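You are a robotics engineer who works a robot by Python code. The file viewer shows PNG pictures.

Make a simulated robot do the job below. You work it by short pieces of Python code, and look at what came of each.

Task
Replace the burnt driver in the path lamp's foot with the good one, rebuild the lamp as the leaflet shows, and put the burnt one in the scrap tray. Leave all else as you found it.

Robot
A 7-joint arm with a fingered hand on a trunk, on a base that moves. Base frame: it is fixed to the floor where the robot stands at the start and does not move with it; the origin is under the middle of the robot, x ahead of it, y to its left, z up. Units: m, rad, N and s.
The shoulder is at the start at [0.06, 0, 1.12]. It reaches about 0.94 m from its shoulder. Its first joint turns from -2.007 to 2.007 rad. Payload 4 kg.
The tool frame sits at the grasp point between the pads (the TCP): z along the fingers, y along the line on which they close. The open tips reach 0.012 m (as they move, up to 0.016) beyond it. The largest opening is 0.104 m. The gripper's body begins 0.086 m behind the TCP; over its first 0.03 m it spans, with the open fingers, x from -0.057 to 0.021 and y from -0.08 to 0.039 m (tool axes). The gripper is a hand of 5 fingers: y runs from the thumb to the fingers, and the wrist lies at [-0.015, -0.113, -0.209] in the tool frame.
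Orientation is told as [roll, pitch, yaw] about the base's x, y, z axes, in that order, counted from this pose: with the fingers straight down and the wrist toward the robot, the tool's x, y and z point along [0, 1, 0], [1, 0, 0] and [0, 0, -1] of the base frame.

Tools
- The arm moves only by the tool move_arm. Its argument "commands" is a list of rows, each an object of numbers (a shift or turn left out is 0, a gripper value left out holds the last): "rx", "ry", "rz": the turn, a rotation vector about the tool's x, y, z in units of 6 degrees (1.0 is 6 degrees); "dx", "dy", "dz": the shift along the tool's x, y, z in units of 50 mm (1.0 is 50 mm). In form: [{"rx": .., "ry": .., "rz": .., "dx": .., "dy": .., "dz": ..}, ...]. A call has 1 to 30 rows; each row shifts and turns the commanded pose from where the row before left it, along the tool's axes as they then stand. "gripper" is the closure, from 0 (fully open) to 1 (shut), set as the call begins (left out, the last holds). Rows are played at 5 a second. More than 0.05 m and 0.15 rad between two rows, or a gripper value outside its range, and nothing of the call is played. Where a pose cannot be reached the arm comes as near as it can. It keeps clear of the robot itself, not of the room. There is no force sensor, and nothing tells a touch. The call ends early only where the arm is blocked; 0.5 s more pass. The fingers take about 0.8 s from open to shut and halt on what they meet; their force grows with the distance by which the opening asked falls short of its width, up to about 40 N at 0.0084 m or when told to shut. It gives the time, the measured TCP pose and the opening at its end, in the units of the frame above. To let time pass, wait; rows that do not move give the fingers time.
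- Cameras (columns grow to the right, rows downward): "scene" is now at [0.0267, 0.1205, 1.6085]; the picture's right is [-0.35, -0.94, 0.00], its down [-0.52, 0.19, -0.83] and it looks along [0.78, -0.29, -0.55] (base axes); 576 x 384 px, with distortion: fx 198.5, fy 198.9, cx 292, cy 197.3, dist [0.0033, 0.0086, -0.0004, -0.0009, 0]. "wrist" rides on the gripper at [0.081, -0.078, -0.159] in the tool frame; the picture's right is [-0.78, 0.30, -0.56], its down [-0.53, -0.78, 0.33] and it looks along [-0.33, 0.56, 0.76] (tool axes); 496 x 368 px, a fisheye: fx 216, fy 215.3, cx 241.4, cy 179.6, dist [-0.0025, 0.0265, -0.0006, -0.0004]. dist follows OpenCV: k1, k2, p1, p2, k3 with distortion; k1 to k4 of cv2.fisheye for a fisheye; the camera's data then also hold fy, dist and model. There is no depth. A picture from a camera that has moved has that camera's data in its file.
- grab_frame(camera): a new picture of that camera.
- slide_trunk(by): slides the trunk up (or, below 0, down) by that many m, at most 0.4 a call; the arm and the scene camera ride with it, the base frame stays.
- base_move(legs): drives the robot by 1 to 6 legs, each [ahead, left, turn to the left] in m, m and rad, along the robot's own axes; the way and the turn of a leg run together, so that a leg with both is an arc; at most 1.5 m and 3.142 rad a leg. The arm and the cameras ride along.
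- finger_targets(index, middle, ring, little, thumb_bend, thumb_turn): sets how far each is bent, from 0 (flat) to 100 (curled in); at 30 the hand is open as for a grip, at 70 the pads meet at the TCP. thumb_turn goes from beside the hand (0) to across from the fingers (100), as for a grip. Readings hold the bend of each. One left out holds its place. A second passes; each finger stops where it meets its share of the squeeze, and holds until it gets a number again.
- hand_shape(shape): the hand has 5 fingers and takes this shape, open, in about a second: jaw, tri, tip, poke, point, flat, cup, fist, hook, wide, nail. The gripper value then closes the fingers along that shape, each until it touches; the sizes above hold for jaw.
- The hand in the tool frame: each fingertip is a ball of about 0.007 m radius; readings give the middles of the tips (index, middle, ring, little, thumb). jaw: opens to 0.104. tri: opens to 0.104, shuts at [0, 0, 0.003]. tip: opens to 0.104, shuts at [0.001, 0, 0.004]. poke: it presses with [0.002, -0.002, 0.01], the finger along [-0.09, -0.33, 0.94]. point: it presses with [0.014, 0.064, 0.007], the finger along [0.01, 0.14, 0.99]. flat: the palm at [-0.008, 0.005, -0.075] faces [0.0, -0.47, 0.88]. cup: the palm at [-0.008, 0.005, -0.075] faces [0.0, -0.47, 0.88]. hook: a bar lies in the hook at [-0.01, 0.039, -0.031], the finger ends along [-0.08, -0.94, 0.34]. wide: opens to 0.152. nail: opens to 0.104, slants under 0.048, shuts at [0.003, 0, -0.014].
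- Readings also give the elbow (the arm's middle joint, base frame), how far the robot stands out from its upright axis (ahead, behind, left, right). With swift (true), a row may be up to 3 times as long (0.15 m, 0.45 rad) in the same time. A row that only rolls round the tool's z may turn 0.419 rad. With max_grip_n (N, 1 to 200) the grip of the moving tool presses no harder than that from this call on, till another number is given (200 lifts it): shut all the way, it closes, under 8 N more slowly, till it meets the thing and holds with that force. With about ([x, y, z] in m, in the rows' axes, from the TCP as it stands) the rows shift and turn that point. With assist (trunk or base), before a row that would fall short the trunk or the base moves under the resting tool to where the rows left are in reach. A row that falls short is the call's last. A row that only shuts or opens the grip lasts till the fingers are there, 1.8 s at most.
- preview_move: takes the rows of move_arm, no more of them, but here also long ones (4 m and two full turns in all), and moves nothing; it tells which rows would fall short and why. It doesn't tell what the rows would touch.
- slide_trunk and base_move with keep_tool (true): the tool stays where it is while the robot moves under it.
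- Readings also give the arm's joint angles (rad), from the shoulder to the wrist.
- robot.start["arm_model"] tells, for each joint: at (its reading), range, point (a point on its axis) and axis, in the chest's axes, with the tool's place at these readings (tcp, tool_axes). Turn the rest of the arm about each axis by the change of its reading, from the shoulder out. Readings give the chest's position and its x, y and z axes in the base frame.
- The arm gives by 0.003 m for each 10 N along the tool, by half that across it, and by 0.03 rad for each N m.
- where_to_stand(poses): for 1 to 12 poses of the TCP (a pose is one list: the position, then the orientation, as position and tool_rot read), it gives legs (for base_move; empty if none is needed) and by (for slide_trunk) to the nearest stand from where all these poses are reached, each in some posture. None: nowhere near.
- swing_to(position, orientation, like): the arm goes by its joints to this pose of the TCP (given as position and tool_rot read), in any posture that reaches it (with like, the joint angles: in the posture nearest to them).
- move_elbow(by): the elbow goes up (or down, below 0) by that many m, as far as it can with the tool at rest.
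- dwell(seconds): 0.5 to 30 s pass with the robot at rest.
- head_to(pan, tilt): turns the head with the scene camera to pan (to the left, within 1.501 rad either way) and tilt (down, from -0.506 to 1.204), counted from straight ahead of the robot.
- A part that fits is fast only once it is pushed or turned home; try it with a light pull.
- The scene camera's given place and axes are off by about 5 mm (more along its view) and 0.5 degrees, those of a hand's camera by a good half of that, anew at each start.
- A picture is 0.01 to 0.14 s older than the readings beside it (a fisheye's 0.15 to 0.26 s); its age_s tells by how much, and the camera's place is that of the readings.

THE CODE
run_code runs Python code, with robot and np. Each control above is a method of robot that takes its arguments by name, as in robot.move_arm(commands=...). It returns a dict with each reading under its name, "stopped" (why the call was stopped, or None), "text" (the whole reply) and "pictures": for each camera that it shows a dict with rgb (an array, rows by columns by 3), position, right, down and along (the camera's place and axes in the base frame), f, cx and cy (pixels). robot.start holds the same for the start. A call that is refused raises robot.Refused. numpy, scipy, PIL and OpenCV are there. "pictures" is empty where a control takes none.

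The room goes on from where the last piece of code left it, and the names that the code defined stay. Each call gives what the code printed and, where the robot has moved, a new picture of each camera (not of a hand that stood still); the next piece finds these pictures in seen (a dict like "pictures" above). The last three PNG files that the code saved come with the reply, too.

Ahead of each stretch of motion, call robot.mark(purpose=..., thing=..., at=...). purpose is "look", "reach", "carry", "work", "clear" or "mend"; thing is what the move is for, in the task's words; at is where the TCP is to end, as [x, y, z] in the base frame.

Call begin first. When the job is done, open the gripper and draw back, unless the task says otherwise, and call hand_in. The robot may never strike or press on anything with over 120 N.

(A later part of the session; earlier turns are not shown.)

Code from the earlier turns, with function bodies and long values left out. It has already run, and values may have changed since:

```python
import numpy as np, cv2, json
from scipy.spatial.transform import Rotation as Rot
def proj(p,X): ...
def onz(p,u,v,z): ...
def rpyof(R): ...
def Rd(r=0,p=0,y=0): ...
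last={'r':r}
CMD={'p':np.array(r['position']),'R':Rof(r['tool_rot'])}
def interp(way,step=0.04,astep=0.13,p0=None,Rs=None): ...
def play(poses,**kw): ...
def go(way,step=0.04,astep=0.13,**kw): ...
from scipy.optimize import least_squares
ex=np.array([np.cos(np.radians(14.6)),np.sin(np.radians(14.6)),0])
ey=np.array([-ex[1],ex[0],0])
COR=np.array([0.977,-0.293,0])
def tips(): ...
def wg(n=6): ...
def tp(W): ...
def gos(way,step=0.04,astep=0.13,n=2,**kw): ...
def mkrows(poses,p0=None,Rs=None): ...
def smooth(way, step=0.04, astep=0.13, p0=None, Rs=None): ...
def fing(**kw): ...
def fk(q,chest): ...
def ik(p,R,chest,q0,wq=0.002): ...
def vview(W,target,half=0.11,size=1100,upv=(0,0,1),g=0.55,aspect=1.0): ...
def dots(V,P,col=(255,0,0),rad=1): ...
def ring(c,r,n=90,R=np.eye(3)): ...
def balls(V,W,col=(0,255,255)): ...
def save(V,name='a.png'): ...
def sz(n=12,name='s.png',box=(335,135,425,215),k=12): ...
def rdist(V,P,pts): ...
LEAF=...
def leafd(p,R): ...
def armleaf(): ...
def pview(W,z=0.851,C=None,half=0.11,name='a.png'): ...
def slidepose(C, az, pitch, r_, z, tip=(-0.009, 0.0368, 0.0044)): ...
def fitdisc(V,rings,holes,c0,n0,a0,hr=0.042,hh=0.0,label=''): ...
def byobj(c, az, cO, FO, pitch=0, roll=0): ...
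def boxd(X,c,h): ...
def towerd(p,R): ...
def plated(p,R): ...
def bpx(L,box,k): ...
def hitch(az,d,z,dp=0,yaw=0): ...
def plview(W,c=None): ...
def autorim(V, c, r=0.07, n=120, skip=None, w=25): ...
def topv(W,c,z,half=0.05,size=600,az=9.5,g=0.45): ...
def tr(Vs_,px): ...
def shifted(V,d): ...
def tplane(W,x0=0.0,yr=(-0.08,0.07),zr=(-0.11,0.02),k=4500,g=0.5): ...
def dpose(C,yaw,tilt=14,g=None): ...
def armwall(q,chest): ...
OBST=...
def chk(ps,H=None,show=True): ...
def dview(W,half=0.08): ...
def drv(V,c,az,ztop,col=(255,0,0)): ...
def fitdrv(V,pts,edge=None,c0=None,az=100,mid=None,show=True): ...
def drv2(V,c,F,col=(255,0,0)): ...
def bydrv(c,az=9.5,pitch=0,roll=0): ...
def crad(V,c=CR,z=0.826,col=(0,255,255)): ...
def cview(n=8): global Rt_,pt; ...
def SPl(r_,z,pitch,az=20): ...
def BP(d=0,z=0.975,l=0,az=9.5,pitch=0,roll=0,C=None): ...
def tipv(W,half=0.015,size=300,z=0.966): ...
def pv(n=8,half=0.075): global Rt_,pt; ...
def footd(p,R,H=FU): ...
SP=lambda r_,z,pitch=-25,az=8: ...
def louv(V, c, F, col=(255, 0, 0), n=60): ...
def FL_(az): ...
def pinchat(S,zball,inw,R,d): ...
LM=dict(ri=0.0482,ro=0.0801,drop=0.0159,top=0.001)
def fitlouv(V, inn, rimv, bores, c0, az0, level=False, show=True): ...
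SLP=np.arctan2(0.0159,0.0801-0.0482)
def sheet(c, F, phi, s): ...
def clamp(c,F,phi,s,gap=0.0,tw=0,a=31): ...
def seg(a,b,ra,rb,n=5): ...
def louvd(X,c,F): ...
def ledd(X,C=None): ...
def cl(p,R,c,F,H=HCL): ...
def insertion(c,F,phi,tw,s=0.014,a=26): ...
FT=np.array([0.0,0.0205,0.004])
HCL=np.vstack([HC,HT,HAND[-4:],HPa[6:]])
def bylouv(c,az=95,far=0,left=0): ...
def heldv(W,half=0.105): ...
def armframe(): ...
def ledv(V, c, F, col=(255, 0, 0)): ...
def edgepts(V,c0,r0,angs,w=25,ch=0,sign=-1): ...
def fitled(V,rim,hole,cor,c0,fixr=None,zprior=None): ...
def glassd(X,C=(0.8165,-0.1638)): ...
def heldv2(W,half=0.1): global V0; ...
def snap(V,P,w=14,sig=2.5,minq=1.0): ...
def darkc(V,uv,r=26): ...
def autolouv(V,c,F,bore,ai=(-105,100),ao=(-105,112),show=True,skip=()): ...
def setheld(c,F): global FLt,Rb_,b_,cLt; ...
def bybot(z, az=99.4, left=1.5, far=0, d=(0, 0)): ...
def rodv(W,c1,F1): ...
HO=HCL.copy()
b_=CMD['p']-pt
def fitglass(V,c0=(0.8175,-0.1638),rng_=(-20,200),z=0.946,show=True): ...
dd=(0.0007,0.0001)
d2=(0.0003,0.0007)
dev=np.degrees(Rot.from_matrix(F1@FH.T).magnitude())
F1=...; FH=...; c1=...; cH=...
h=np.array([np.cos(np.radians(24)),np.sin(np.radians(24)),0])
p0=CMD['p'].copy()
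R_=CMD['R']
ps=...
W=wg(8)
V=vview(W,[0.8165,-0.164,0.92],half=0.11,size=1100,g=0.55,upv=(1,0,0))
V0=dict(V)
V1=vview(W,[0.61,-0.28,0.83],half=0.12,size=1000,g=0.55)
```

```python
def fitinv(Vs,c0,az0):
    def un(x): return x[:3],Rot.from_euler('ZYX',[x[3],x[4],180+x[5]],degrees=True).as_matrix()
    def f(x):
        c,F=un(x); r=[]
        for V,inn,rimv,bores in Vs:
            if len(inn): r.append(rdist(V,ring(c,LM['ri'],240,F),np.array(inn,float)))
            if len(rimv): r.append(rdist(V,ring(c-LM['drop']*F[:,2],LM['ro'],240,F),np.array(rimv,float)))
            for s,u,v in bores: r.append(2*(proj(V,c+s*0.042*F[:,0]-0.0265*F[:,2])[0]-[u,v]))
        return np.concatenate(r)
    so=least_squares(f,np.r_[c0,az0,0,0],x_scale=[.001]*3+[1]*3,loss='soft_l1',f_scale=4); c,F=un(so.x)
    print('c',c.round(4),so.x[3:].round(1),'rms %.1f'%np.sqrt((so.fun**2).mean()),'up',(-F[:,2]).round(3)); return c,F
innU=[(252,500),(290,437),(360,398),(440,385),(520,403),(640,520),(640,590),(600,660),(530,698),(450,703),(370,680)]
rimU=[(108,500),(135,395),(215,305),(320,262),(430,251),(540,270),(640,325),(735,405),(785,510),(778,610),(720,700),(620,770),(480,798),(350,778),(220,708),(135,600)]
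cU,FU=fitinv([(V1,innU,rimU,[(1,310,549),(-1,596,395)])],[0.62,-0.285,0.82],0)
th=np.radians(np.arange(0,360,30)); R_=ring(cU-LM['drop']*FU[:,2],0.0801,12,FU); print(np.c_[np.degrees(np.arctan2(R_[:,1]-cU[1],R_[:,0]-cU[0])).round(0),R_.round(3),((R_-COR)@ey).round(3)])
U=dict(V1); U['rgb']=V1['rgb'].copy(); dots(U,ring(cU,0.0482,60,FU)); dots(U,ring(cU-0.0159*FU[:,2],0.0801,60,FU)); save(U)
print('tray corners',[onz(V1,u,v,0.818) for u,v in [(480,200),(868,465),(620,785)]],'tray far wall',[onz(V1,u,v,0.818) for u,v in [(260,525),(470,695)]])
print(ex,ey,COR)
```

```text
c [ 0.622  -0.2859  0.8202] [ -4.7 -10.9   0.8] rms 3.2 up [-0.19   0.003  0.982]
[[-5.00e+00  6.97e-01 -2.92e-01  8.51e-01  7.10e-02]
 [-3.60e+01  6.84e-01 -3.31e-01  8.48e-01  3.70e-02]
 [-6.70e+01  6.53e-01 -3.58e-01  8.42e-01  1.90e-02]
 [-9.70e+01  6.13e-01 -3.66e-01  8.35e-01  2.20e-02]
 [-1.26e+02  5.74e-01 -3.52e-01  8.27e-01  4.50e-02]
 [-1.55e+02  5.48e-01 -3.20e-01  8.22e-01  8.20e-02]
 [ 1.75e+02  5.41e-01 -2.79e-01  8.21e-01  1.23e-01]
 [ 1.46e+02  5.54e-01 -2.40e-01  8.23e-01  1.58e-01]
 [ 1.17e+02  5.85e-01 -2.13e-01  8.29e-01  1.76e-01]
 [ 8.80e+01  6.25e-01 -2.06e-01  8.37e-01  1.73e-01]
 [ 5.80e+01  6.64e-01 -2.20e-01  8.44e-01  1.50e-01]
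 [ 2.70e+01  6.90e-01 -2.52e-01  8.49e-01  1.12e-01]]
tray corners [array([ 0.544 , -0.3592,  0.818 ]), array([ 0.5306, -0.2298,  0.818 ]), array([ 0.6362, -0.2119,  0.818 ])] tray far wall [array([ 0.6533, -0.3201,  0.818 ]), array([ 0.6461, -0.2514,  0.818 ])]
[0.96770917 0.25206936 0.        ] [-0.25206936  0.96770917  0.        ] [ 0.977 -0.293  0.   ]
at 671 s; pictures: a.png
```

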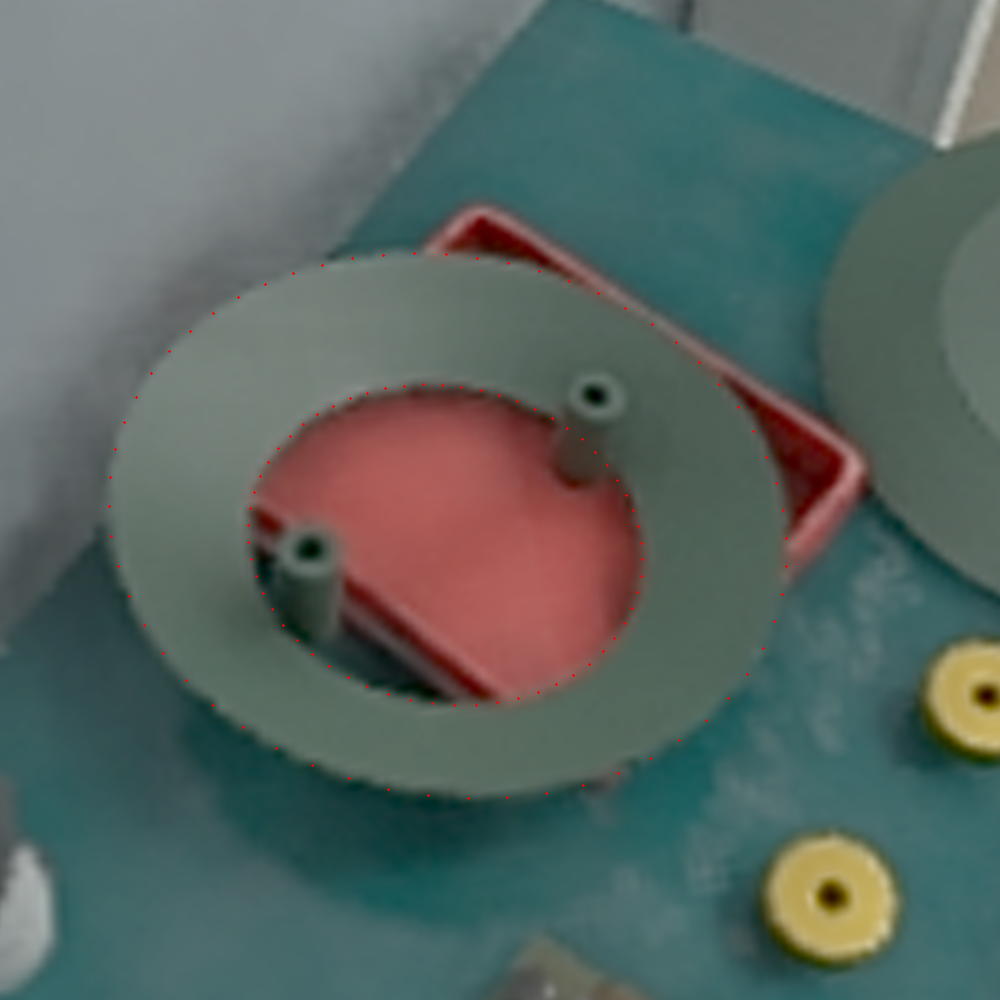

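```python
def lampd(X,top=0.909):
    r_=np.linalg.norm(X[:,:2]-np.array([0.8165,-0.1642]),axis=1)
    a=np.hypot(np.maximum(r_-0.0805,0),np.maximum(X[:,2]-(top-0.016),0)); b=np.hypot(np.maximum(r_-0.05,0),np.maximum(X[:,2]-top,0))
    cone=np.where((r_>0.048)&(r_<0.09),((X[:,2]-top)+(r_-0.048)*0.5)*0.895,1)
    return np.minimum(np.minimum(a,b),np.maximum(cone,0))
OBST['lamp']=lampd
OBST['drv']=lambda X: np.hypot(np.maximum(np.hypot(X[:,0]-0.677,X[:,1]+0.172)-0.03,0),np.maximum(X[:,2]-0.822,0))
def rimclamp(c,F,az,s=0.018,tw=0,a=22):
    u=-F[:,2]; e=np.array([np.cos(np.radians(az)),np.sin(np.radians(az)),0]); e-=u*(e@u); e/=np.linalg.norm(e)
    d=-(e*np.cos(SLP)+u*np.sin(SLP)); n=u*np.cos(SLP)-e*np.sin(SLP); P=c+0.0801*e+0.0159*u+s*d
    d=Rot.from_rotvec(n*np.radians(tw)).as_matrix()@d; a=np.radians(a)
    y=-(n*np.cos(a)+d*np.sin(a)); z=d*np.cos(a)-n*np.sin(a); R=np.array([np.cross(y,z),y,z]).T
    p=P-0.009*n-R@FT; h=d.copy(); h[2]=0; h/=np.linalg.norm(h)
    p2=p-(s+0.007)*d
    return [(p2+[0,0,0.035]-0.002*h,R,0.02),(p2+[0,0,0.008]-0.003*h,R,0.008),(p2-0.002*h,R,0.005),(p-(s-0.001)*d-0.0015*n,R,0.005),(p,R,0.005)]
HI=HCL.copy(); HI[50:60,1]-=0.0145*np.clip((HI[50:60,2]+0.07)/0.073,0,1)
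for az,tw in ((25,0),(30,0),(30,-8),(35,-10),(35,0),(40,-12)):
    w=rimclamp(cU,FU,az,tw=tw); ps=[w[0][:2]]+interp(w[1:],p0=w[0][0],Rs=w[0][1])
    X=[p+HI[:,:3]@R.T for p,R in ps]
    print(az,tw,np.degrees(rpyof(w[0][1])).round(0),'fing',min((louvd(x[:30],cU,FU)-HI[:30,3]).min() for x in X).round(4),'rest',min((louvd(x[30:],cU,FU)-HI[30:,3]).min() for x in X).round(4),{k:v for k,v in chk(ps,HI,False).items() if k in('lamp','drv','right','foot')})
```

```text
25 0 [-6. 32. 22.] fing 0.006 rest 0.009 {'foot': (0.044, 6), 'right': (0.06, 12), 'lamp': (0.005, 6), 'drv': (0.036, 12)}
30 0 [-7. 32. 26.] fing 0.006 rest 0.0118 {'foot': (0.043, 6), 'right': (0.069, 12), 'lamp': (0.005, 6), 'drv': (0.028, 11)}
30 -8 [-1. 32. 23.] fing 0.006 rest 0.0101 {'foot': (0.043, 6), 'right': (0.054, 12), 'lamp': (0.005, 6), 'drv': (0.031, 12)}
35 -10 [-1. 32. 26.] fing 0.006 rest 0.0094 {'foot': (0.043, 6), 'right': (0.06, 12), 'lamp': (0.004, 6), 'drv': (0.025, 12)}
35 0 [-8. 32. 31.] fing 0.006 rest 0.0127 {'foot': (0.043, 6), 'right': (0.078, 12), 'lamp': (0.004, 6), 'drv': (0.022, 10)}
40 -12 [-0. 33. 30.] fing 0.006 rest 0.0086 {'foot': (0.044, 6), 'right': (0.065, 12), 'lamp': (0.004, 6), 'drv': (0.019, 12)}
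at 671 s; pictures: none, as the robot has not moved
```

```python
def rimway(c,F,az,s=0.018,tw=0,a=23,da=12):
    w=rimclamp(c,F,az,s,tw,a); out=[]
    for (p,R,st),k in zip(w,(1,1,1,0.8,0)):
        R2=R@Rot.from_rotvec([np.radians(da*k),0,0]).as_matrix()
        if rpyof(R2)[1]>rpyof(R)[1]+1e-6: R2=R@Rot.from_rotvec([-np.radians(da*k),0,0]).as_matrix()
        out.append((p+R@FT-R2@FT,R2,st))
    return out
for az,tw in ((30,-5),(33,-6)):
    w=rimway(cU,FU,az,tw=tw); ps=[w[0][:2]]+interp(w[1:],p0=w[0][0],Rs=w[0][1])
    X=[p+HI[:,:3]@R.T for p,R in ps]
    print(az,tw,np.degrees(rpyof(w[0][1])).round(0),np.degrees(rpyof(w[-1][1])).round(0),'fing',[(louvd(x[:30],cU,FU)-HI[:30,3]).min().round(4) for x in X],'rest',min((louvd(x[30:],cU,FU)-HI[30:,3]).min() for x in X).round(4),{k:v for k,v in chk(ps,HI,False).items() if k in('lamp','drv','right','foot')})
wayU=rimway(cU,FU,32,tw=-5); pU,RU=wayU[-1][:2]
cLt,FLt=RU.T@(cU-pU),RU.T@FU
# frame of the held louvre: eg = from centre to the grip, ug = concave side
eg=FLt@(FU.T@(pU+RU@FT-cU)); ug=-FLt[:,2]; eg-=ug*(eg@ug); eg/=np.linalg.norm(eg); print(eg,ug)
def flippose(B,az,ang,eg,ug,cLt):
    # B: lowest rim point; ang: 0 upside down, 90 on edge, 180 upright; the grip starts on the far side
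    f=np.array([np.cos(np.radians(az)),np.sin(np.radians(az)),0]); a=np.radians(ang); z=np.array([0,0,1.])
    e=f*np.cos(a)+z*np.sin(a); u=z*np.cos(a)-f*np.sin(a)
    R=np.array([e,u,np.cross(e,u)]).T@np.array([eg,ug,np.cross(eg,ug)])
    c=np.array(B)+0.0801*e-0.0159*u; return c-R@cLt,R
r=last['r']; q=np.array(r['joint angles']); ch=r['chest position']
for p,R,s in wayU[:1]+wayU[-1:]:
    q,e=ik(p,R,ch,q); print(p.round(3),q.round(2),armwall(q,ch),round(e,4))
Bf=np.array([0.825,0.055,0.80]); print('wall',(COR-Bf)@ex)
for B,ang in (([0.56,-0.30,0.87],15),([0.60,-0.17,0.87],45),([0.70,-0.05,0.85],75),([0.78,0.025,0.83],92),(Bf,105),(Bf,115),(Bf,125)):
    p,R=flippose(B,30,ang,eg,ug,cLt); q,e=ik(p,R,ch,q); X=p+HCL[:,:3]@R.T; L=np.vstack([ring(p+R@cLt+0.0159*R@ug,0.08,36,R@FLt),ring(p+R@cLt,0.048,36,R@FLt)])
    print(ang,p.round(3),np.degrees(rpyof(R)).round(0),q.round(2),armwall(q,ch),round(e,4),'low',(X[:,2]-HCL[:,3]).min().round(3),'leaf',leafd(p,R),'lamp',(lampd(X)-HCL[:,3]).min().round(3),lampd(L).min().round(3),'wrist',X[-2].round(3),'back',((COR-L)@ex).min().round(3))
```

```text
30 -5 [-3. 19. 25.] [-3. 31. 24.] fing [np.float64(0.0258), np.float64(0.0203), np.float64(0.0155), np.float64(0.0119), np.float64(0.0102), np.float64(0.0096), np.float64(0.01), np.float64(0.0079), np.float64(0.0072), np.float64(0.0063), np.float64(0.0059), np.float64(0.006)] rest 0.0111 {'foot': (0.052, 6), 'right': (0.057, 8), 'lamp': (0.018, 6), 'drv': (0.03, 11)}
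33 -6 [-3. 19. 27.] [-3. 31. 27.] fing [np.float64(0.0256), np.float64(0.0201), np.float64(0.0153), np.float64(0.0117), np.float64(0.01), np.float64(0.0095), np.float64(0.0099), np.float64(0.0079), np.float64(0.0072), np.float64(0.0063), np.float64(0.0059), np.float64(0.0059)] rest 0.0107 {'foot': (0.052, 6), 'right': (0.06, 8), 'lamp': (0.018, 6), 'drv': (0.026, 11)}
[ 0.07800331  0.75899774 -0.64640383] [ 0.03887939 -0.65020207 -0.75876588]
[ 0.681 -0.246  0.891] [ 0.7   0.93  0.49  1.38 -0.27  0.67 -0.73] (np.float64(0.108), np.float64(0.325)) 0.0
[ 0.664 -0.256  0.845] [ 0.56  1.02  0.35  1.28 -0.36  0.79 -0.63] (np.float64(0.115), np.float64(0.302)) 0.0
wall 0.059371657244656116
15 [ 0.673 -0.234  0.905] [ 4. 26. 28.] [ 0.64  0.95  0.47  1.26 -0.25  0.9  -0.68] (np.float64(0.103), np.float64(0.327)) 0.0 low 0.884 leaf 0.214 lamp 0.029 0.058 wrist [ 0.675 -0.265  1.141] back 0.253
45 [ 0.682 -0.122  0.966] [ 5. -4. 28.] [ 0.97  0.84  0.91  1.7  -0.1   0.39 -0.79] (np.float64(0.178), np.float64(0.277)) 0.0 low 0.955 leaf 0.13 lamp 0.073 0.056 wrist [ 0.584 -0.211  1.163] back 0.221
75 [ 0.73  -0.032  0.981] [  6. -34.  28.] [ 1.1   1.3   1.26  1.83 -0.32 -0.09 -0.94] (np.float64(0.105), np.float64(0.212)) 0.0 low 0.964 leaf 0.068 lamp 0.105 0.011 wrist [ 0.561 -0.162  1.087] back 0.155
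92 [0.775 0.023 0.965] [  7. -51.  27.] [ 1.02  1.8   1.44  1.72 -0.66 -0.18 -1.08] (np.float64(0.108), np.float64(0.184)) 0.0 low 0.947 leaf 0.069 lamp 0.1 0.039 wrist [ 0.588 -0.118  1.005] back 0.085
105 [0.794 0.038 0.93 ] [  9. -64.  25.] [ 0.9   1.8   1.21  1.55 -1.5  -0.58 -0.23] (np.float64(0.123), np.float64(0.2)) 0.0 low 0.871 leaf 0.109 lamp 0.055 0.061 wrist [ 0.604 -0.104  0.917] back 0.047
115 [0.775 0.027 0.922] [ 12. -74.  23.] [ 0.92  1.88  1.14  1.51 -1.68 -0.82 -0.14] (np.float64(0.127), np.float64(0.206)) 0.0 low 0.822 leaf 0.112 lamp 0.055 0.051 wrist [ 0.59  -0.113  0.868] back 0.053
125 [0.757 0.016 0.911] [ 24. -84.  11.] [ 0.91  1.97  1.1   1.42 -1.82 -1.05 -0.08] (np.float64(0.138), np.float64(0.212)) 0.0 low 0.771 leaf 0.121 lamp 0.055 0.043 wrist [ 0.583 -0.116  0.817] back 0.055
at 671 s; pictures: none, as the robot has not moved
```

```python
def armchk(q,ch):
    pts=fk(q,ch)[2]; P=np.vstack([np.linspace(pts[1],pts[3],20),np.linspace(pts[3],pts[5],20)])
    fr=np.hypot(np.maximum(np.abs(P@ex-0.2025)-0.0325,0),np.maximum((P-COR)@ey-0.102,0)).min()
    return 'frame %.3f wall %.3f leaf %.3f'%(fr,((P-COR)@ey).min(),np.linalg.norm(P[:,None]-LEAF[None],axis=2).min()),pts[3].round(3)
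def sim(ps,q,ch,every=2,Lf=True):
    for i,(p,R) in enumerate(ps):
        q,e=ik(p,R,ch,q)
        if i%every==0 or i==len(ps)-1:
            X=p+HCL[:,:3]@R.T; L=np.vstack([ring(p+R@cLt-0.0159*(R@FLt)[:,2],0.08,36,R@FLt),ring(p+R@cLt,0.048,36,R@FLt)])
            print(i,p.round(3),np.degrees(rpyof(R)).round(0),q.round(2),*armchk(q,ch),'e%.3f'%e,'hand low %.3f leaf %.3f lamp %.3f'%((X[:,2]-HCL[:,3]).min(),leafd(p,R),(lampd(X)-HCL[:,3]).min()),('| L low %.3f lamp %.3f back %.3f right %.3f'%(L[:,2].min(),lampd(L).min(),((COR-L)@ex).min(),((L-COR)@ey).min()) if Lf else ''))
    return q
q=np.array(r['joint angles'])
for p,R,s in wayU: q,e=ik(p,R,ch,q)
qU=q; print(armchk(q,ch))
AZF=20; fF=np.array([np.cos(np.radians(AZF)),np.sin(np.radians(AZF)),0]); Bf=np.array([0.758,0.008,0.80])+0.08*fF; print(Bf)
way=[(pU+[-0.005,0.005,0.06],RU),flippose([0.545,-0.22,0.885],24,15,eg,ug,cLt),flippose([0.60,-0.06,0.87],AZF,42,eg,ug,cLt),flippose([0.72,-0.005,0.845],AZF,75,eg,ug,cLt),flippose(Bf+[0,0,0.015],AZF,105,eg,ug,cLt)]
ps=smooth(way,p0=pU,Rs=RU,astep=0.1); q=sim(ps,qU,ch)
```

```text
('frame 0.152 wall 0.115 leaf 0.302', array([ 0.402, -0.218,  1.3  ]))
[0.83317541 0.03536161 0.8       ]
0 [ 0.66  -0.254  0.891] [-4. 31. 26.] [ 0.57  0.93  0.37  1.31 -0.34  0.85 -0.64] frame 0.151 wall 0.118 leaf 0.311 [ 0.384 -0.212  1.327] e0.000 hand low 0.867 leaf 0.206 lamp 0.039 | L low 0.857 lamp 0.075 back 0.270 right 0.021
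2 [ 0.662 -0.2    0.916] [ 1. 27. 23.] [ 0.56  0.86  0.41  1.37 -0.25  0.85 -0.54] frame 0.159 wall 0.150 leaf 0.296 [ 0.374 -0.201  1.346] e0.000 hand low 0.894 leaf 0.173 lamp 0.034 | L low 0.876 lamp 0.060 back 0.256 right 0.078
4 [ 0.669 -0.123  0.931] [ 4. 19. 21.] [ 0.53  0.77  0.48  1.53 -0.17  0.67 -0.43] frame 0.172 wall 0.209 leaf 0.255 [ 0.358 -0.184  1.369] e0.000 hand low 0.912 leaf 0.121 lamp 0.047 | L low 0.878 lamp 0.058 back 0.231 right 0.154
6 [ 0.682 -0.058  0.95 ] [ 4.  8. 19.] [ 0.51  0.69  0.54  1.67 -0.12  0.42 -0.36] frame 0.186 wall 0.265 leaf 0.206 [ 0.343 -0.169  1.388] e0.000 hand low 0.935 leaf 0.078 lamp 0.081 | L low 0.876 lamp 0.066 back 0.205 right 0.216
8 [ 0.697 -0.022  0.962] [ 5. -3. 18.] [ 0.54  0.67  0.62  1.77 -0.09  0.17 -0.36] frame 0.182 wall 0.278 leaf 0.174 [ 0.336 -0.173  1.391] e0.000 hand low 0.951 leaf 0.056 lamp 0.104 | L low 0.868 lamp 0.066 back 0.184 right 0.249
10 [ 0.715 -0.008  0.969] [  5. -14.  18.] [ 0.65  0.75  0.76  1.84 -0.14 -0.07 -0.4 ] frame 0.151 wall 0.248 leaf 0.158 [ 0.338 -0.203  1.375] e0.000 hand low 0.956 leaf 0.042 lamp 0.114 | L low 0.858 lamp 0.053 back 0.166 right 0.259
12 [0.736 0.001 0.974] [  6. -25.  18.] [ 0.73  0.87  0.86  1.86 -0.25 -0.3  -0.43] frame 0.118 wall 0.212 leaf 0.148 [ 0.348 -0.238  1.344] e0.000 hand low 0.959 leaf 0.034 lamp 0.121 | L low 0.851 lamp 0.038 back 0.146 right 0.263
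14 [0.756 0.009 0.975] [  6. -37.  18.] [ 0.77  1.02  0.92  1.86 -0.4  -0.51 -0.44] frame 0.091 wall 0.179 leaf 0.144 [ 0.363 -0.268  1.3  ] e0.000 hand low 0.959 leaf 0.036 lamp 0.120 | L low 0.844 lamp 0.027 back 0.123 right 0.267
16 [0.774 0.016 0.969] [  7. -48.  17.] [ 0.78  1.21  0.93  1.82 -0.6  -0.71 -0.45] frame 0.080 wall 0.154 leaf 0.147 [ 0.382 -0.289  1.243] e0.000 hand low 0.951 leaf 0.055 lamp 0.112 | L low 0.834 lamp 0.027 back 0.099 right 0.270
18 [0.792 0.022 0.954] [  8. -59.  16.] [ 0.75  1.39  0.92  1.72 -0.83 -0.89 -0.41] frame 0.088 wall 0.143 leaf 0.161 [ 0.4   -0.295  1.18 ] e0.000 hand low 0.918 leaf 0.085 lamp 0.089 | L low 0.821 lamp 0.035 back 0.066 right 0.272
19 [0.8   0.024 0.945] [  9. -64.  15.] [ 0.73  1.48  0.9   1.64 -0.95 -0.98 -0.37] frame 0.097 wall 0.145 leaf 0.171 [ 0.409 -0.291  1.15 ] e0.000 hand low 0.886 leaf 0.103 lamp 0.072 | L low 0.815 lamp 0.039 back 0.049 right 0.272
at 671 s; pictures: none, as the robot has not moved
```

```python
way=[((0.74,-0.208,1.005),Rd(2,25,26)),(wayU[0][0]+[0.003,0.004,0.045],wayU[0][1]),wayU[0]]
ps=smooth(way); chk(ps,HI); print(robot.preview_move(commands=mkrows(ps))['text'][:40])
robot.mark(purpose='mend',thing='louvre',at=list(wayU[-1][0]))
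play(ps+[ps[-1]],gripper=0.65,max_grip_n=20); tips()
wg(2); W=wg(8); WU=W; pt,Rt_=tp(W); print(armleaf(),armframe())
def invv(W,c,F,half=0.1,off=(0.01,0.0,0.015)):
    global V0
    V=vview(W,c+np.array(off),half=half,size=1100,g=0.55,upv=(1,0,0)); V0=dict(V); V0['rgb']=V['rgb'].copy()
    dots(V,ring(c,0.0482,60,F)); dots(V,ring(c-0.0159*F[:,2],0.0801,60,F))
    for s in (1,-1): dots(V,ring(c+s*0.042*F[:,0]-0.0265*F[:,2],0.007,12,F))
    balls(V,W); save(V)
invv(W,cU,FU)
```

```text
6 {'plate': (0.059, 5), 'rods': (0.05, 0), 'foot': (0.074, 5), 'back': (0.127, 0), 'right': (0.061, 5), 'leaf': (0.208, 3), 'glass': (0.051, 0), 'lamp': (0.024, 5), 'drv': (0.057, 5)}
every row is in reach
fingertips at the 
t 673.1 pos [0.6814, -0.245, 0.8917] rpy [-3.3 19.2 26.8] open 0.0337 stopped None
   q [0.691, 0.923, 0.483, 1.377, -0.269, 0.675, -0.731] elbow [0.3638, -0.2391, 1.3289] bend [56.0, 56.0, 95.0, 96.0, 58.0, 100.0]
   err mm [0.1 1.2 0.8] deg [-0.19  0.16 -0.04]
tips [[0.0093, 0.0249, 0.004], [-0.0083, 0.0245, 0.0038], [-0.0253, -0.0075, -0.0554], [-0.0359, -0.0083, -0.0619], [0.001, -0.0263, 0.0029]] open 0.0337
true [ 0.6807 -0.2465  0.8922] [-3.38 19.21 26.66] minus cmd [-0.6 -0.4  1.3]
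0.326 (np.float64(0.119), np.float64(0.108))
at 673 s; pictures: scene, wrist, a.png
```

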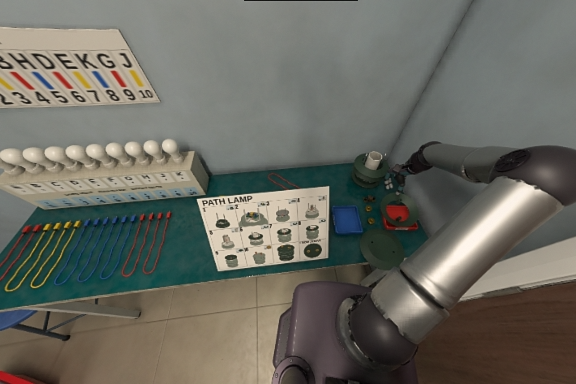

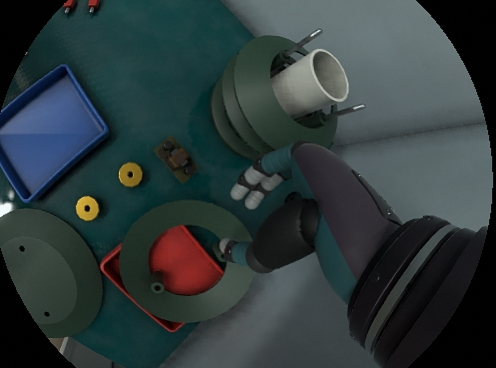

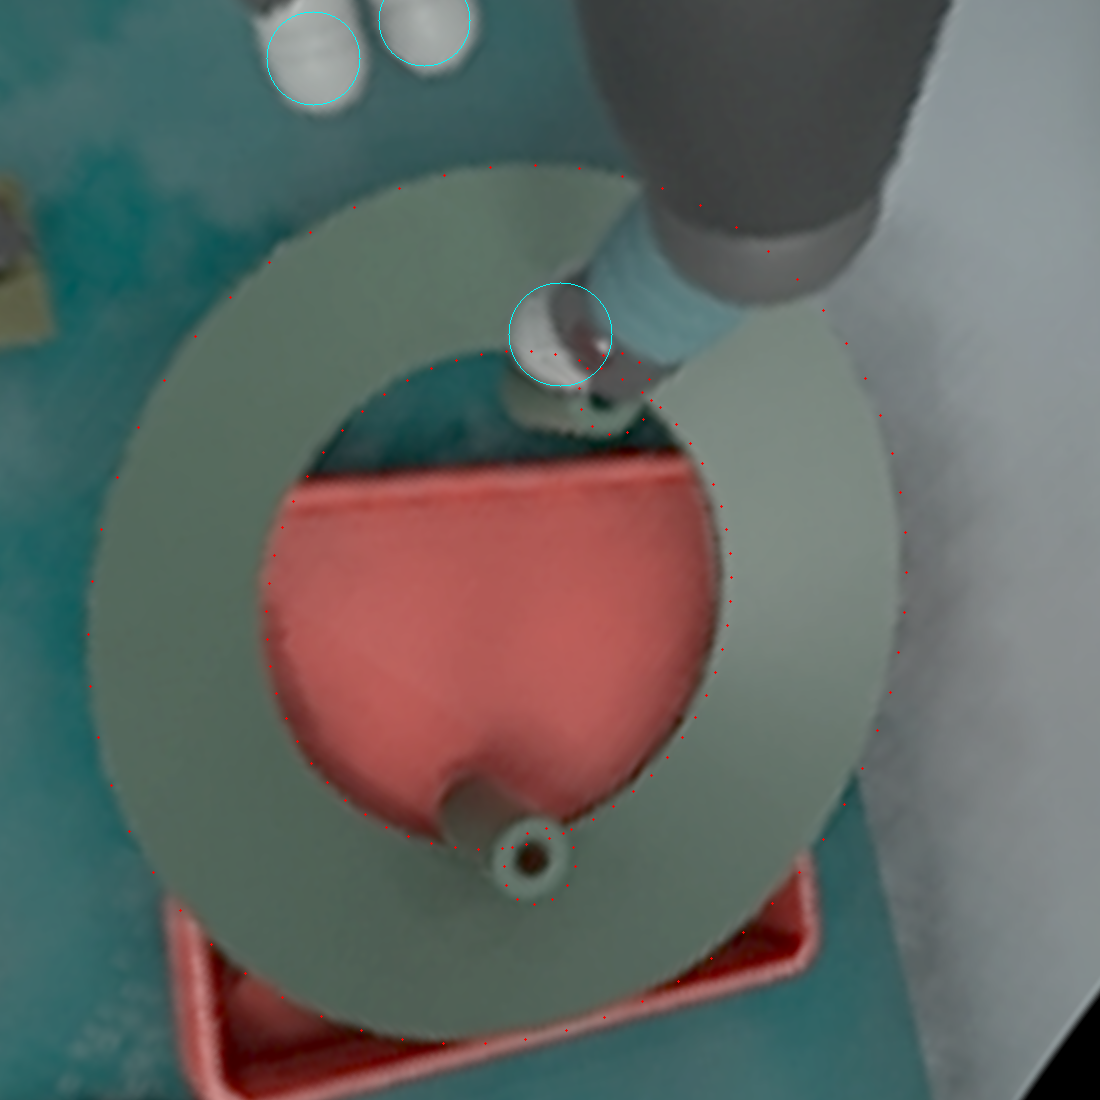

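```python
inn2=[(290,495),(340,425),(410,370),(480,351),(680,432),(712,500),(722,580),(708,680),(660,755),(590,815),(400,828),(320,768),(272,690),(258,600)]
rim2=[(88,630),(100,520),(145,410),(215,308),(310,228),(410,180),(520,162),(620,175),(840,345),(885,440),(903,560),(892,680),(850,785),(780,890),(680,975),(560,1026),(440,1041),(320,1012),(210,942),(130,825),(97,730)]
cU,FU=fitinv([(V0,inn2,rim2,[(-1,531,858)]),(V1,innU,rimU,[(1,310,549),(-1,596,395)])],cU,-5)
b_=CMD['p']-pt
wayU=[(p+b_,R,s) for p,R,s in rimway(cU,FU,32,tw=-5)]
ps=smooth(wayU[1:],astep=0.06); print([(louvd(p-b_+HI[:,:3]@R.T,cU,FU)-HI[:,3]).min().round(4) for p,R in ps])
play(ps+[ps[-1]]); tips()
wg(2); W=wg(6); pt,Rt_=tp(W); invv(W,cU,FU)
X=pt+np.array(last['r']['fingertips'])@Rt_.T; v=(X-cU)@FU; print(louvd(X,cU,FU).round(4),np.hypot(v[:,0],v[:,1]).round(4))
```

```text
c [ 0.6224 -0.2855  0.8201] [ -5.3 -10.9   1.2] rms 3.7 up [-0.19  -0.004  0.982]
[np.float64(0.0191), np.float64(0.014), np.float64(0.011), np.float64(0.01), np.float64(0.0099), np.float64(0.0091), np.float64(0.0073), np.float64(0.0066), np.float64(0.0062), np.float64(0.006)]
t 675.6 pos [0.6669, -0.2552, 0.845] rpy [-3.3 30.7 26.3] open 0.0337 stopped None
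   q [0.555, 1.025, 0.342, 1.276, -0.34, 0.785, -0.646] elbow [0.4054, -0.2167, 1.2998] bend [56.0, 56.0, 95.0, 96.0, 58.0, 100.0]
   err mm [1.6 0.1 1.4] deg [-0.08 -0.15  0.05]
tips [[0.0093, 0.0249, 0.004], [-0.0083, 0.0245, 0.0038], [-0.0253, -0.0075, -0.0554], [-0.0359, -0.0083, -0.0619], [0.001, -0.0263, 0.0029]] open 0.0337
true [ 0.6637 -0.255   0.8448] [-3.15 30.68 26.45] minus cmd [-1.6  0.3  1.3]
[0.0129 0.0123 0.0449 0.0513 0.0226] [0.0723 0.0705 0.0873 0.0939 0.0329]
at 676 s; pictures: scene, wrist, a.png
```

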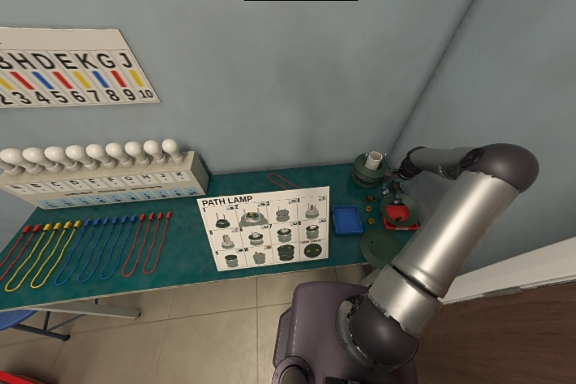

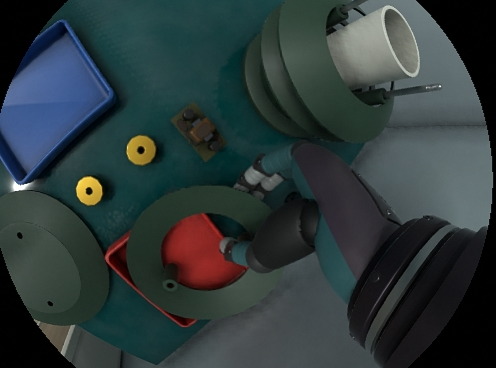

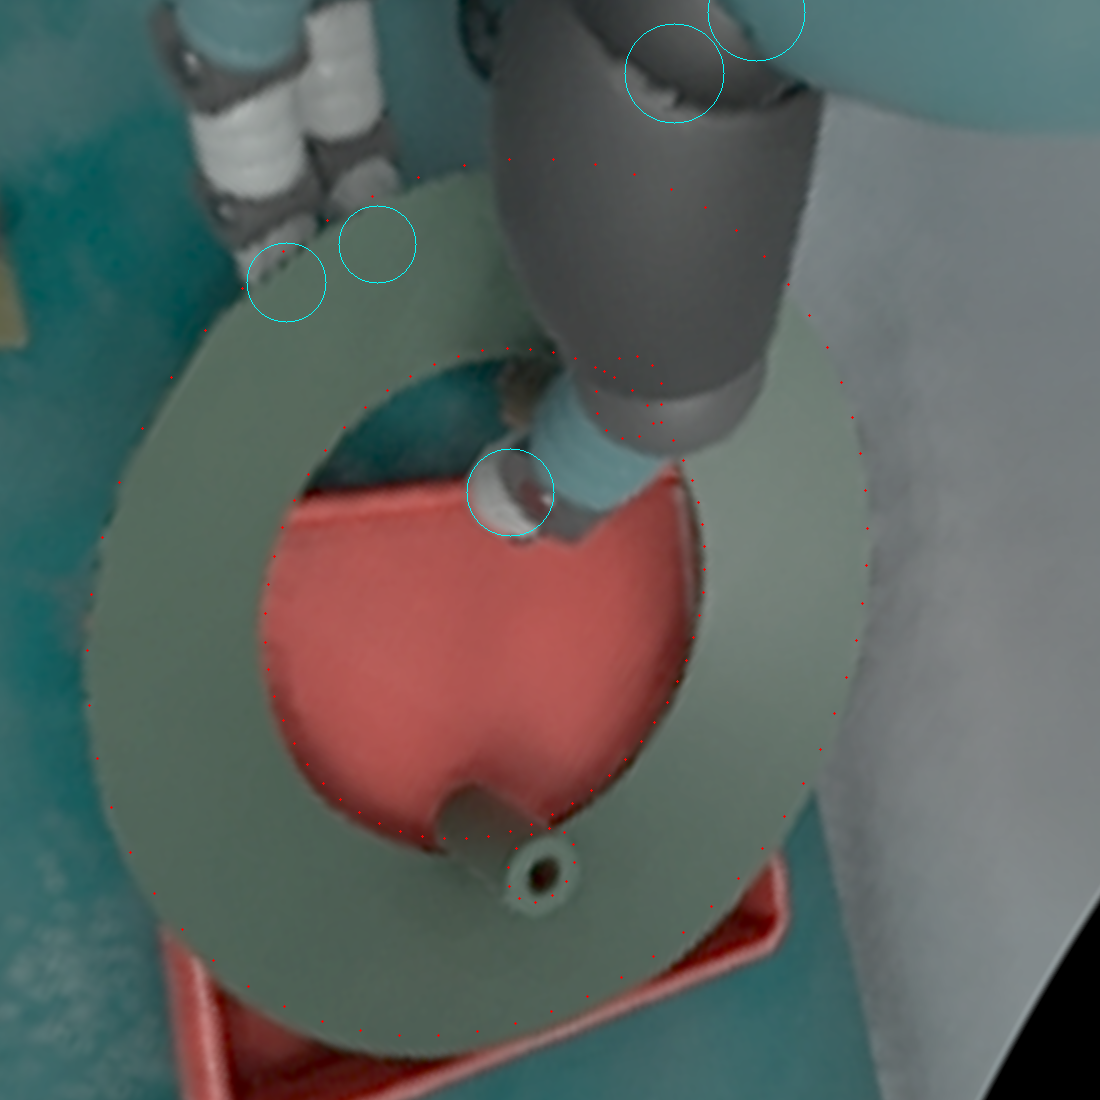

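```python
h=-np.array([np.cos(np.radians(28)),np.sin(np.radians(28)),0])
go([(CMD['p']+0.004*h+[0,0,-0.0005],None)])
fing(thumb_bend=77,thumb_turn=100)
fing(index=66,middle=62,thumb_bend=79)
p0=CMD['p'].copy()
gos([(p0+[-0.002,0.001,0.02],None,0.005),(p0+[-0.008,0.008,0.06],None,0.012)],n=1); tips()
wg(2); W=wg(8); pt,Rt_=tp(W); cH=cU+[-0.008,0.008,0.05]; invv(W,cH,FU,0.11)
S=sz(8,'s.png',(360,160,440,240),10)
```

```text
t 676.5 pos [0.6627, -0.2559, 0.8457] rpy [-3.3 30.7 26.3] open 0.0337 stopped None
   q [0.562, 1.019, 0.342, 1.285, -0.34, 0.78, -0.649] elbow [0.3997, -0.2181, 1.2998] bend [56.0, 56.0, 95.0, 96.0, 58.0, 100.0]
   err mm [0.9 1.3 2.6] deg [-0.08 -0.15  0.05]
bend [56.0, 56.0, 95.0, 96.0, 78.0, 100.0] open 0.0071 
  tips [[0.0093, 0.0249, 0.004], [-0.0083, 0.0245, 0.0038], [-0.0253, -0.0075, -0.0554], [-0.0359, -0.0083, -0.0619], [0.0031, 0.005, -0.0022]] 
  span [0.0217 0.0234 0.0616 0.0725]
bend [61.0, 62.0, 95.0, 96.0, 78.0, 100.0] open 0.0 
  tips [[0.0061, 0.0172, 0.0052], [-0.0111, 0.0168, 0.004], [-0.0253, -0.0075, -0.0554], [-0.0359, -0.0083, -0.0619], [0.0027, 0.007, -0.003]] 
  span [0.0135 0.0183 0.0612 0.0721]
t 680.8 pos [0.6549, -0.249, 0.9059] rpy [-3.3 30.6 26.3] open 0.0 stopped None
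   q [0.576, 0.885, 0.367, 1.342, -0.307, 0.857, -0.651] elbow [0.3752, -0.2096, 1.3421] bend [60.0, 64.0, 95.0, 96.0, 78.0, 100.0]
   err mm [1.1 0.2 2.8] deg [-0.05 -0.2   0.05]
tips [[0.0064, 0.0194, 0.0045], [-0.0104, 0.0153, 0.0032], [-0.0253, -0.0075, -0.0554], [-0.0359, -0.0083, -0.0619], [0.0042, 0.0075, -0.0034]] open 0.0
true [ 0.6519 -0.2488  0.9057] [-3.28 30.7  26.27] minus cmd [-1.9  0.4  2.6]
at 681 s; pictures: scene, wrist, a.png, s.png
```

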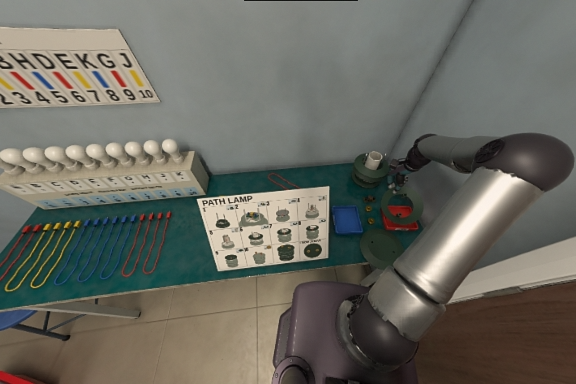

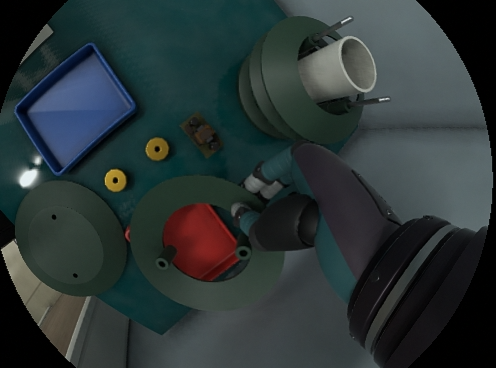

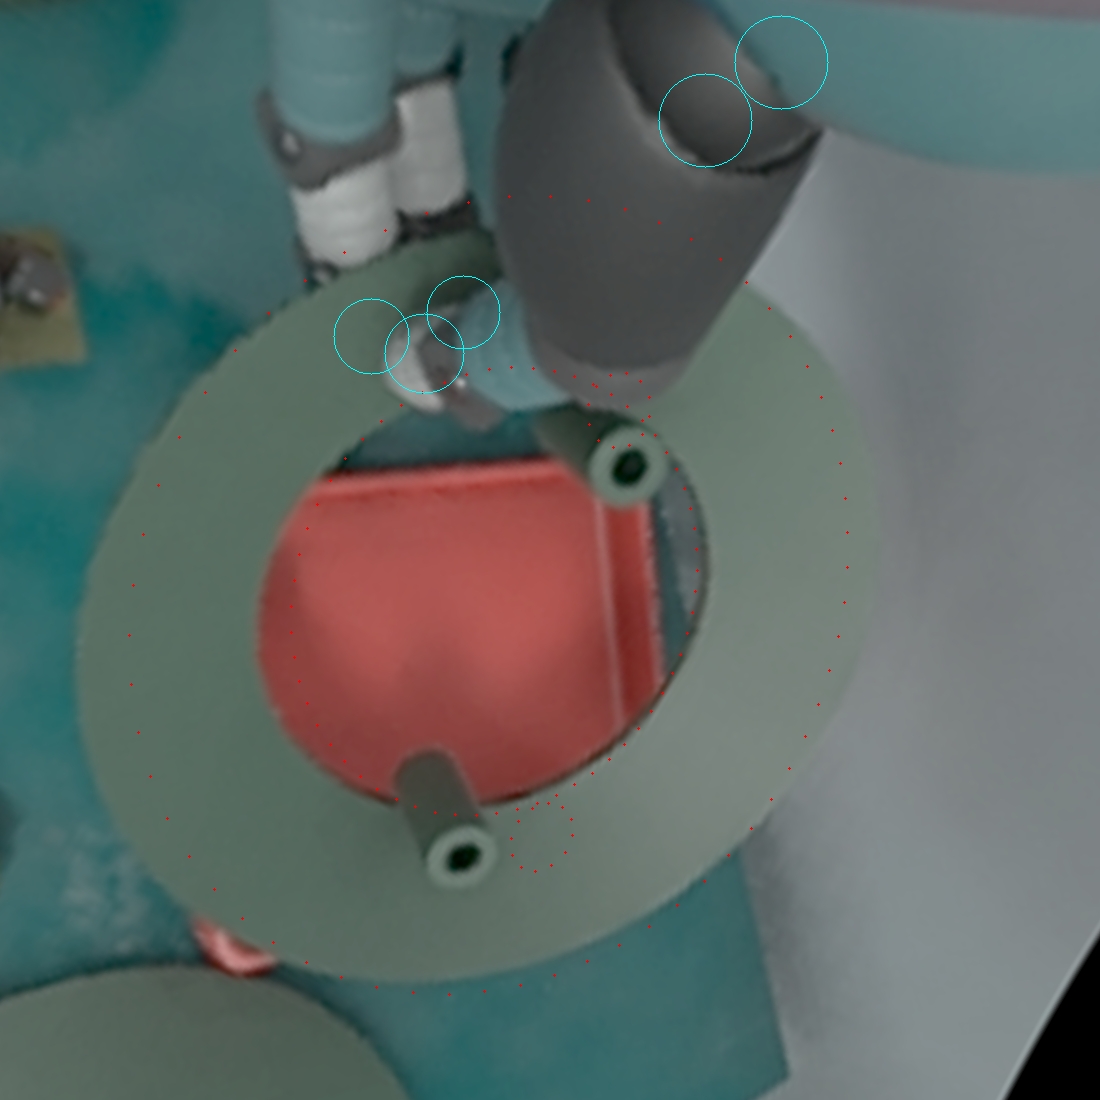

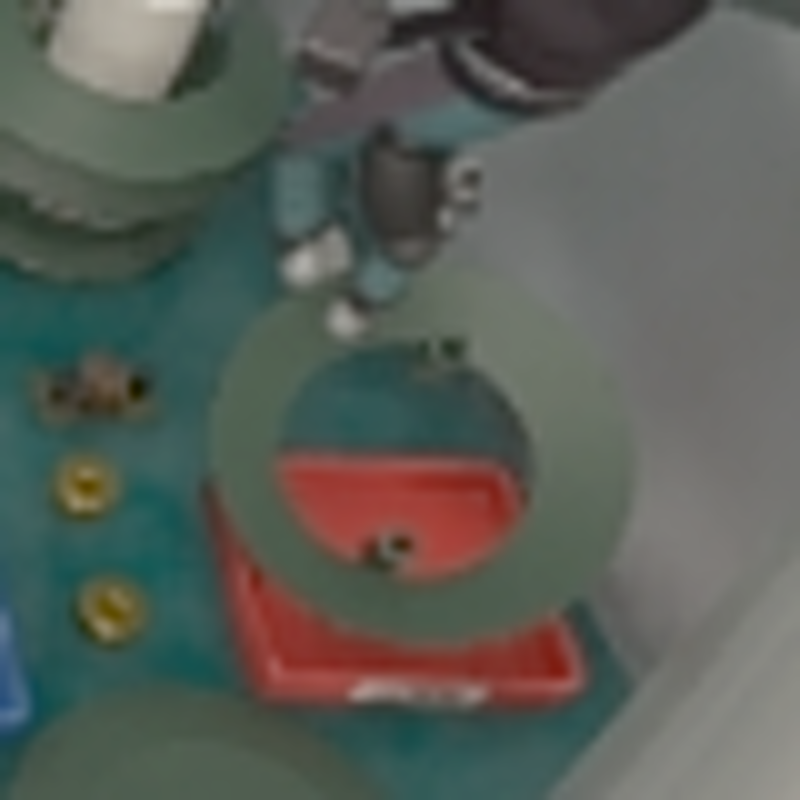

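```python
inn2=[(258,620),(275,540),(320,478),(380,425),(690,480),(708,560),(690,650),(640,730),(570,780),(500,803),(380,798),(310,760),(268,690)]
rim2=[(78,660),(92,560),(140,450),(215,355),(310,288),(400,245),(480,230),(770,305),(840,385),(877,490),(872,610),(830,720),(760,825),(660,912),(550,962),(420,983),(300,970),(190,912),(110,810)]
c1,F1=fitinv([(V0,inn2,rim2,[(-1,462,856),(1,628,466)])],cH,-10)
setheld(c1,F1)
X=pt+np.array(last['r']['fingertips'])@Rt_.T; v=(X-c1)@F1; print(louvd(X,c1,F1).round(4),np.hypot(v[:,0],v[:,1]).round(4),np.degrees(np.arctan2(v[:,1],v[:,0])).round(0),v[:,2].round(4))
def gripframe():
    tipm=np.array(last['r']['fingertips']); g=(tipm[0]+tipm[1]+2*tipm[4])/4
    ug=-FLt[:,2]; eg=g-cLt; eg-=ug*(eg@ug); eg/=np.linalg.norm(eg); return eg,ug
eg,ug=gripframe(); print(eg,ug)
r=last['r']; ch=r['chest position']
way=[flippose([0.545,-0.225,0.885],24,12,eg,ug,cLt),flippose([0.60,-0.07,0.875],AZF,40,eg,ug,cLt),flippose([0.72,-0.005,0.85],AZF,72,eg,ug,cLt),flippose(Bf+[-0.02,-0.006,0.025],AZF,95,eg,ug,cLt),flippose(Bf+[0,0,0.015],AZF,105,eg,ug,cLt)]
ps=smooth(way,astep=0.1); q=sim(ps,np.array(r['joint angles']),ch)
```

```text
c [ 0.6113 -0.2721  0.8733] [-12.1 -23.6  -3.4] rms 3.2 up [-0.378  0.142  0.915]
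[0.0047 0.0048 0.0393 0.0457 0.0061] [0.0643 0.0632 0.098  0.1069 0.0616] [-44. -29. -15. -10. -39.] [-0.0026 -0.002  -0.053  -0.0552 -0.0156]
[-0.02068688  0.68021086 -0.73272453] [ 0.25675736 -0.70463936 -0.6614071 ]
0 [ 0.657 -0.226  0.905] [ 3. 32. 30.] [ 0.56  0.94  0.4   1.26 -0.27  0.97 -0.66] frame 0.154 wall 0.123 leaf 0.310 [ 0.387 -0.21   1.327] e0.000 hand low 0.882 leaf 0.198 lamp 0.034 | L low 0.858 lamp 0.068 back 0.267 right 0.059
2 [ 0.665 -0.179  0.914] [16. 33. 37.] [ 0.52  1.03  0.45  1.1  -0.19  1.19 -0.65] frame 0.164 wall 0.127 leaf 0.302 [ 0.409 -0.208  1.3  ] e0.000 hand low 0.888 leaf 0.200 lamp 0.022 | L low 0.875 lamp 0.051 back 0.247 right 0.104
4 [ 0.676 -0.121  0.931] [14. 23. 35.] [ 0.54  0.93  0.53  1.28 -0.12  0.99 -0.63] frame 0.159 wall 0.172 leaf 0.284 [ 0.388 -0.204  1.33 ] e0.000 hand low 0.909 leaf 0.159 lamp 0.044 | L low 0.876 lamp 0.053 back 0.224 right 0.160
6 [ 0.688 -0.062  0.953] [12. 13. 33.] [ 0.56  0.84  0.62  1.44 -0.05  0.75 -0.62] frame 0.159 wall 0.221 leaf 0.255 [ 0.367 -0.199  1.354] e0.000 hand low 0.936 leaf 0.120 lamp 0.080 | L low 0.879 lamp 0.064 back 0.199 right 0.215
8 [ 0.703 -0.03   0.966] [10.  2. 32.] [ 0.63  0.82  0.73  1.56  0.    0.52 -0.68] frame 0.145 wall 0.237 leaf 0.231 [ 0.354 -0.211  1.359] e0.000 hand low 0.953 leaf 0.096 lamp 0.102 | L low 0.871 lamp 0.062 back 0.179 right 0.244
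10 [ 0.724 -0.013  0.973] [ 8. -9. 32.] [ 0.73  0.88  0.87  1.62  0.01  0.31 -0.79] frame 0.116 wall 0.210 leaf 0.215 [ 0.349 -0.239  1.343] e0.000 hand low 0.961 leaf 0.081 lamp 0.114 | L low 0.862 lamp 0.048 back 0.158 right 0.256
12 [ 0.747 -0.     0.977] [  5. -20.  32.] [ 0.82  1.02  1.03  1.66 -0.04  0.13 -0.91] frame 0.078 wall 0.172 leaf 0.202 [ 0.351 -0.278  1.303] e0.000 hand low 0.964 leaf 0.071 lamp 0.118 | L low 0.854 lamp 0.034 back 0.135 right 0.263
14 [0.771 0.01  0.977] [  2. -31.  34.] [ 0.89  1.23  1.18  1.67 -0.16 -0.03 -1.04] frame 0.044 wall 0.134 leaf 0.194 [ 0.357 -0.316  1.235] e0.000 hand low 0.961 leaf 0.068 lamp 0.117 | L low 0.845 lamp 0.027 back 0.107 right 0.269
16 [0.796 0.019 0.966] [ -1. -41.  36.] [ 0.92  1.53  1.33  1.62 -0.36 -0.1  -1.18] frame 0.030 wall 0.112 leaf 0.197 [ 0.36  -0.338  1.132] e0.000 hand low 0.949 leaf 0.084 lamp 0.108 | L low 0.832 lamp 0.033 back 0.076 right 0.272
18 [0.802 0.021 0.953] [ -6. -52.  39.] [ 0.97  1.91  1.53  1.6  -0.61 -0.04 -1.36] frame 0.023 wall 0.124 leaf 0.205 [ 0.335 -0.332  1.003] e0.000 hand low 0.934 leaf 0.101 lamp 0.076 | L low 0.821 lamp 0.040 back 0.056 right 0.273
19 [0.8   0.02  0.944] [ -9. -57.  42.] [ 0.98  2.13  1.67  1.58 -0.71  0.06 -1.5 ] frame 0.053 wall 0.155 leaf 0.209 [ 0.313 -0.306  0.933] e0.000 hand low 0.917 leaf 0.109 lamp 0.061 | L low 0.815 lamp 0.039 back 0.049 right 0.272
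at 681 s; pictures: none, as the robot has not moved
```

```python
AZF=5; fF=np.array([np.cos(np.radians(AZF)),np.sin(np.radians(AZF)),0]); Bf=np.array([0.755,0.008,0.80])+0.08*fF; print(Bf)
p0=CMD['p']
way=[((0.655,-0.20,0.935),Rd(0,26,23)),((0.675,-0.08,0.965),Rd(0,10,17)),((0.73,-0.01,0.985),Rd(0,-15,15)),flippose(Bf+[-0.035,-0.003,0.03],AZF,90,eg,ug,cLt),flippose(Bf+[0,0,0.015],AZF,105,eg,ug,cLt)]
ps=smooth(way,astep=0.1); q=sim(ps,np.array(r['joint angles']),ch); print(robot.preview_move(commands=mkrows(ps))['text'])
```

```text
[0.83469558 0.01497246 0.8       ]
0 [ 0.654 -0.217  0.926] [-1. 28. 24.] [ 0.57  0.83  0.4   1.39 -0.25  0.84 -0.59] frame 0.158 wall 0.143 leaf 0.305 [ 0.365 -0.2    1.357] e0.000 hand low 0.904 leaf 0.178 lamp 0.050 | L low 0.871 lamp 0.076 back 0.269 right 0.072
2 [ 0.661 -0.14   0.952] [-0. 19. 20.] [ 0.53  0.7   0.44  1.56 -0.18  0.66 -0.45] frame 0.181 wall 0.209 leaf 0.261 [ 0.342 -0.174  1.388] e0.000 hand low 0.933 leaf 0.122 lamp 0.064 | L low 0.882 lamp 0.082 back 0.243 right 0.149
4 [ 0.677 -0.074  0.967] [-0.  8. 17.] [ 0.45  0.62  0.45  1.69 -0.14  0.42 -0.31] frame 0.206 wall 0.269 leaf 0.210 [ 0.33  -0.148  1.405] e0.000 hand low 0.952 leaf 0.081 lamp 0.085 | L low 0.879 lamp 0.087 back 0.212 right 0.212
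6 [ 0.7   -0.035  0.979] [-0. -3. 16.] [ 0.42  0.59  0.48  1.77 -0.12  0.18 -0.28] frame 0.215 wall 0.302 leaf 0.178 [ 0.326 -0.14   1.41 ] e0.000 hand low 0.968 leaf 0.063 lamp 0.105 | L low 0.874 lamp 0.083 back 0.182 right 0.245
8 [ 0.727 -0.011  0.985] [ -0. -14.  15.] [ 0.4   0.62  0.5   1.82 -0.11 -0.08 -0.27] frame 0.214 wall 0.309 leaf 0.151 [ 0.335 -0.141  1.404] e0.000 hand low 0.972 leaf 0.054 lamp 0.119 | L low 0.866 lamp 0.069 back 0.152 right 0.262
10 [ 0.759 -0.     0.981] [ -0. -25.  17.] [ 0.47  0.75  0.58  1.81 -0.22 -0.33 -0.28] frame 0.188 wall 0.277 leaf 0.138 [ 0.359 -0.168  1.377] e0.000 hand low 0.967 leaf 0.052 lamp 0.117 | L low 0.853 lamp 0.039 back 0.119 right 0.264
12 [0.79  0.007 0.972] [ -1. -36.  19.] [ 0.51  0.91  0.63  1.76 -0.38 -0.56 -0.28] frame 0.169 wall 0.243 leaf 0.141 [ 0.389 -0.195  1.335] e0.000 hand low 0.955 leaf 0.067 lamp 0.108 | L low 0.838 lamp 0.020 back 0.084 right 0.262
14 [0.799 0.008 0.96 ] [ -3. -47.  22.] [ 0.53  1.05  0.64  1.75 -0.53 -0.81 -0.3 ] frame 0.158 wall 0.218 leaf 0.150 [ 0.41  -0.215  1.293] e0.000 hand low 0.942 leaf 0.081 lamp 0.101 | L low 0.826 lamp 0.017 back 0.067 right 0.260
16 [0.799 0.008 0.944] [ -9. -57.  27.] [ 0.53  1.2   0.61  1.71 -0.65 -1.08 -0.37] frame 0.159 wall 0.203 leaf 0.156 [ 0.43  -0.225  1.245] e0.000 hand low 0.917 leaf 0.099 lamp 0.085 | L low 0.815 lamp 0.017 back 0.051 right 0.259
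every row is in reach
fingertips at the last pose, as now bent (base frame): [[0.811, 0.02, 0.959], [0.812, 0.003, 0.958], [0.759, -0.03, 0.971], [0.757, -0.042, 0.975], [0.799, 0.013, 0.953]]
at 681 s; pictures: scene, wrist
```

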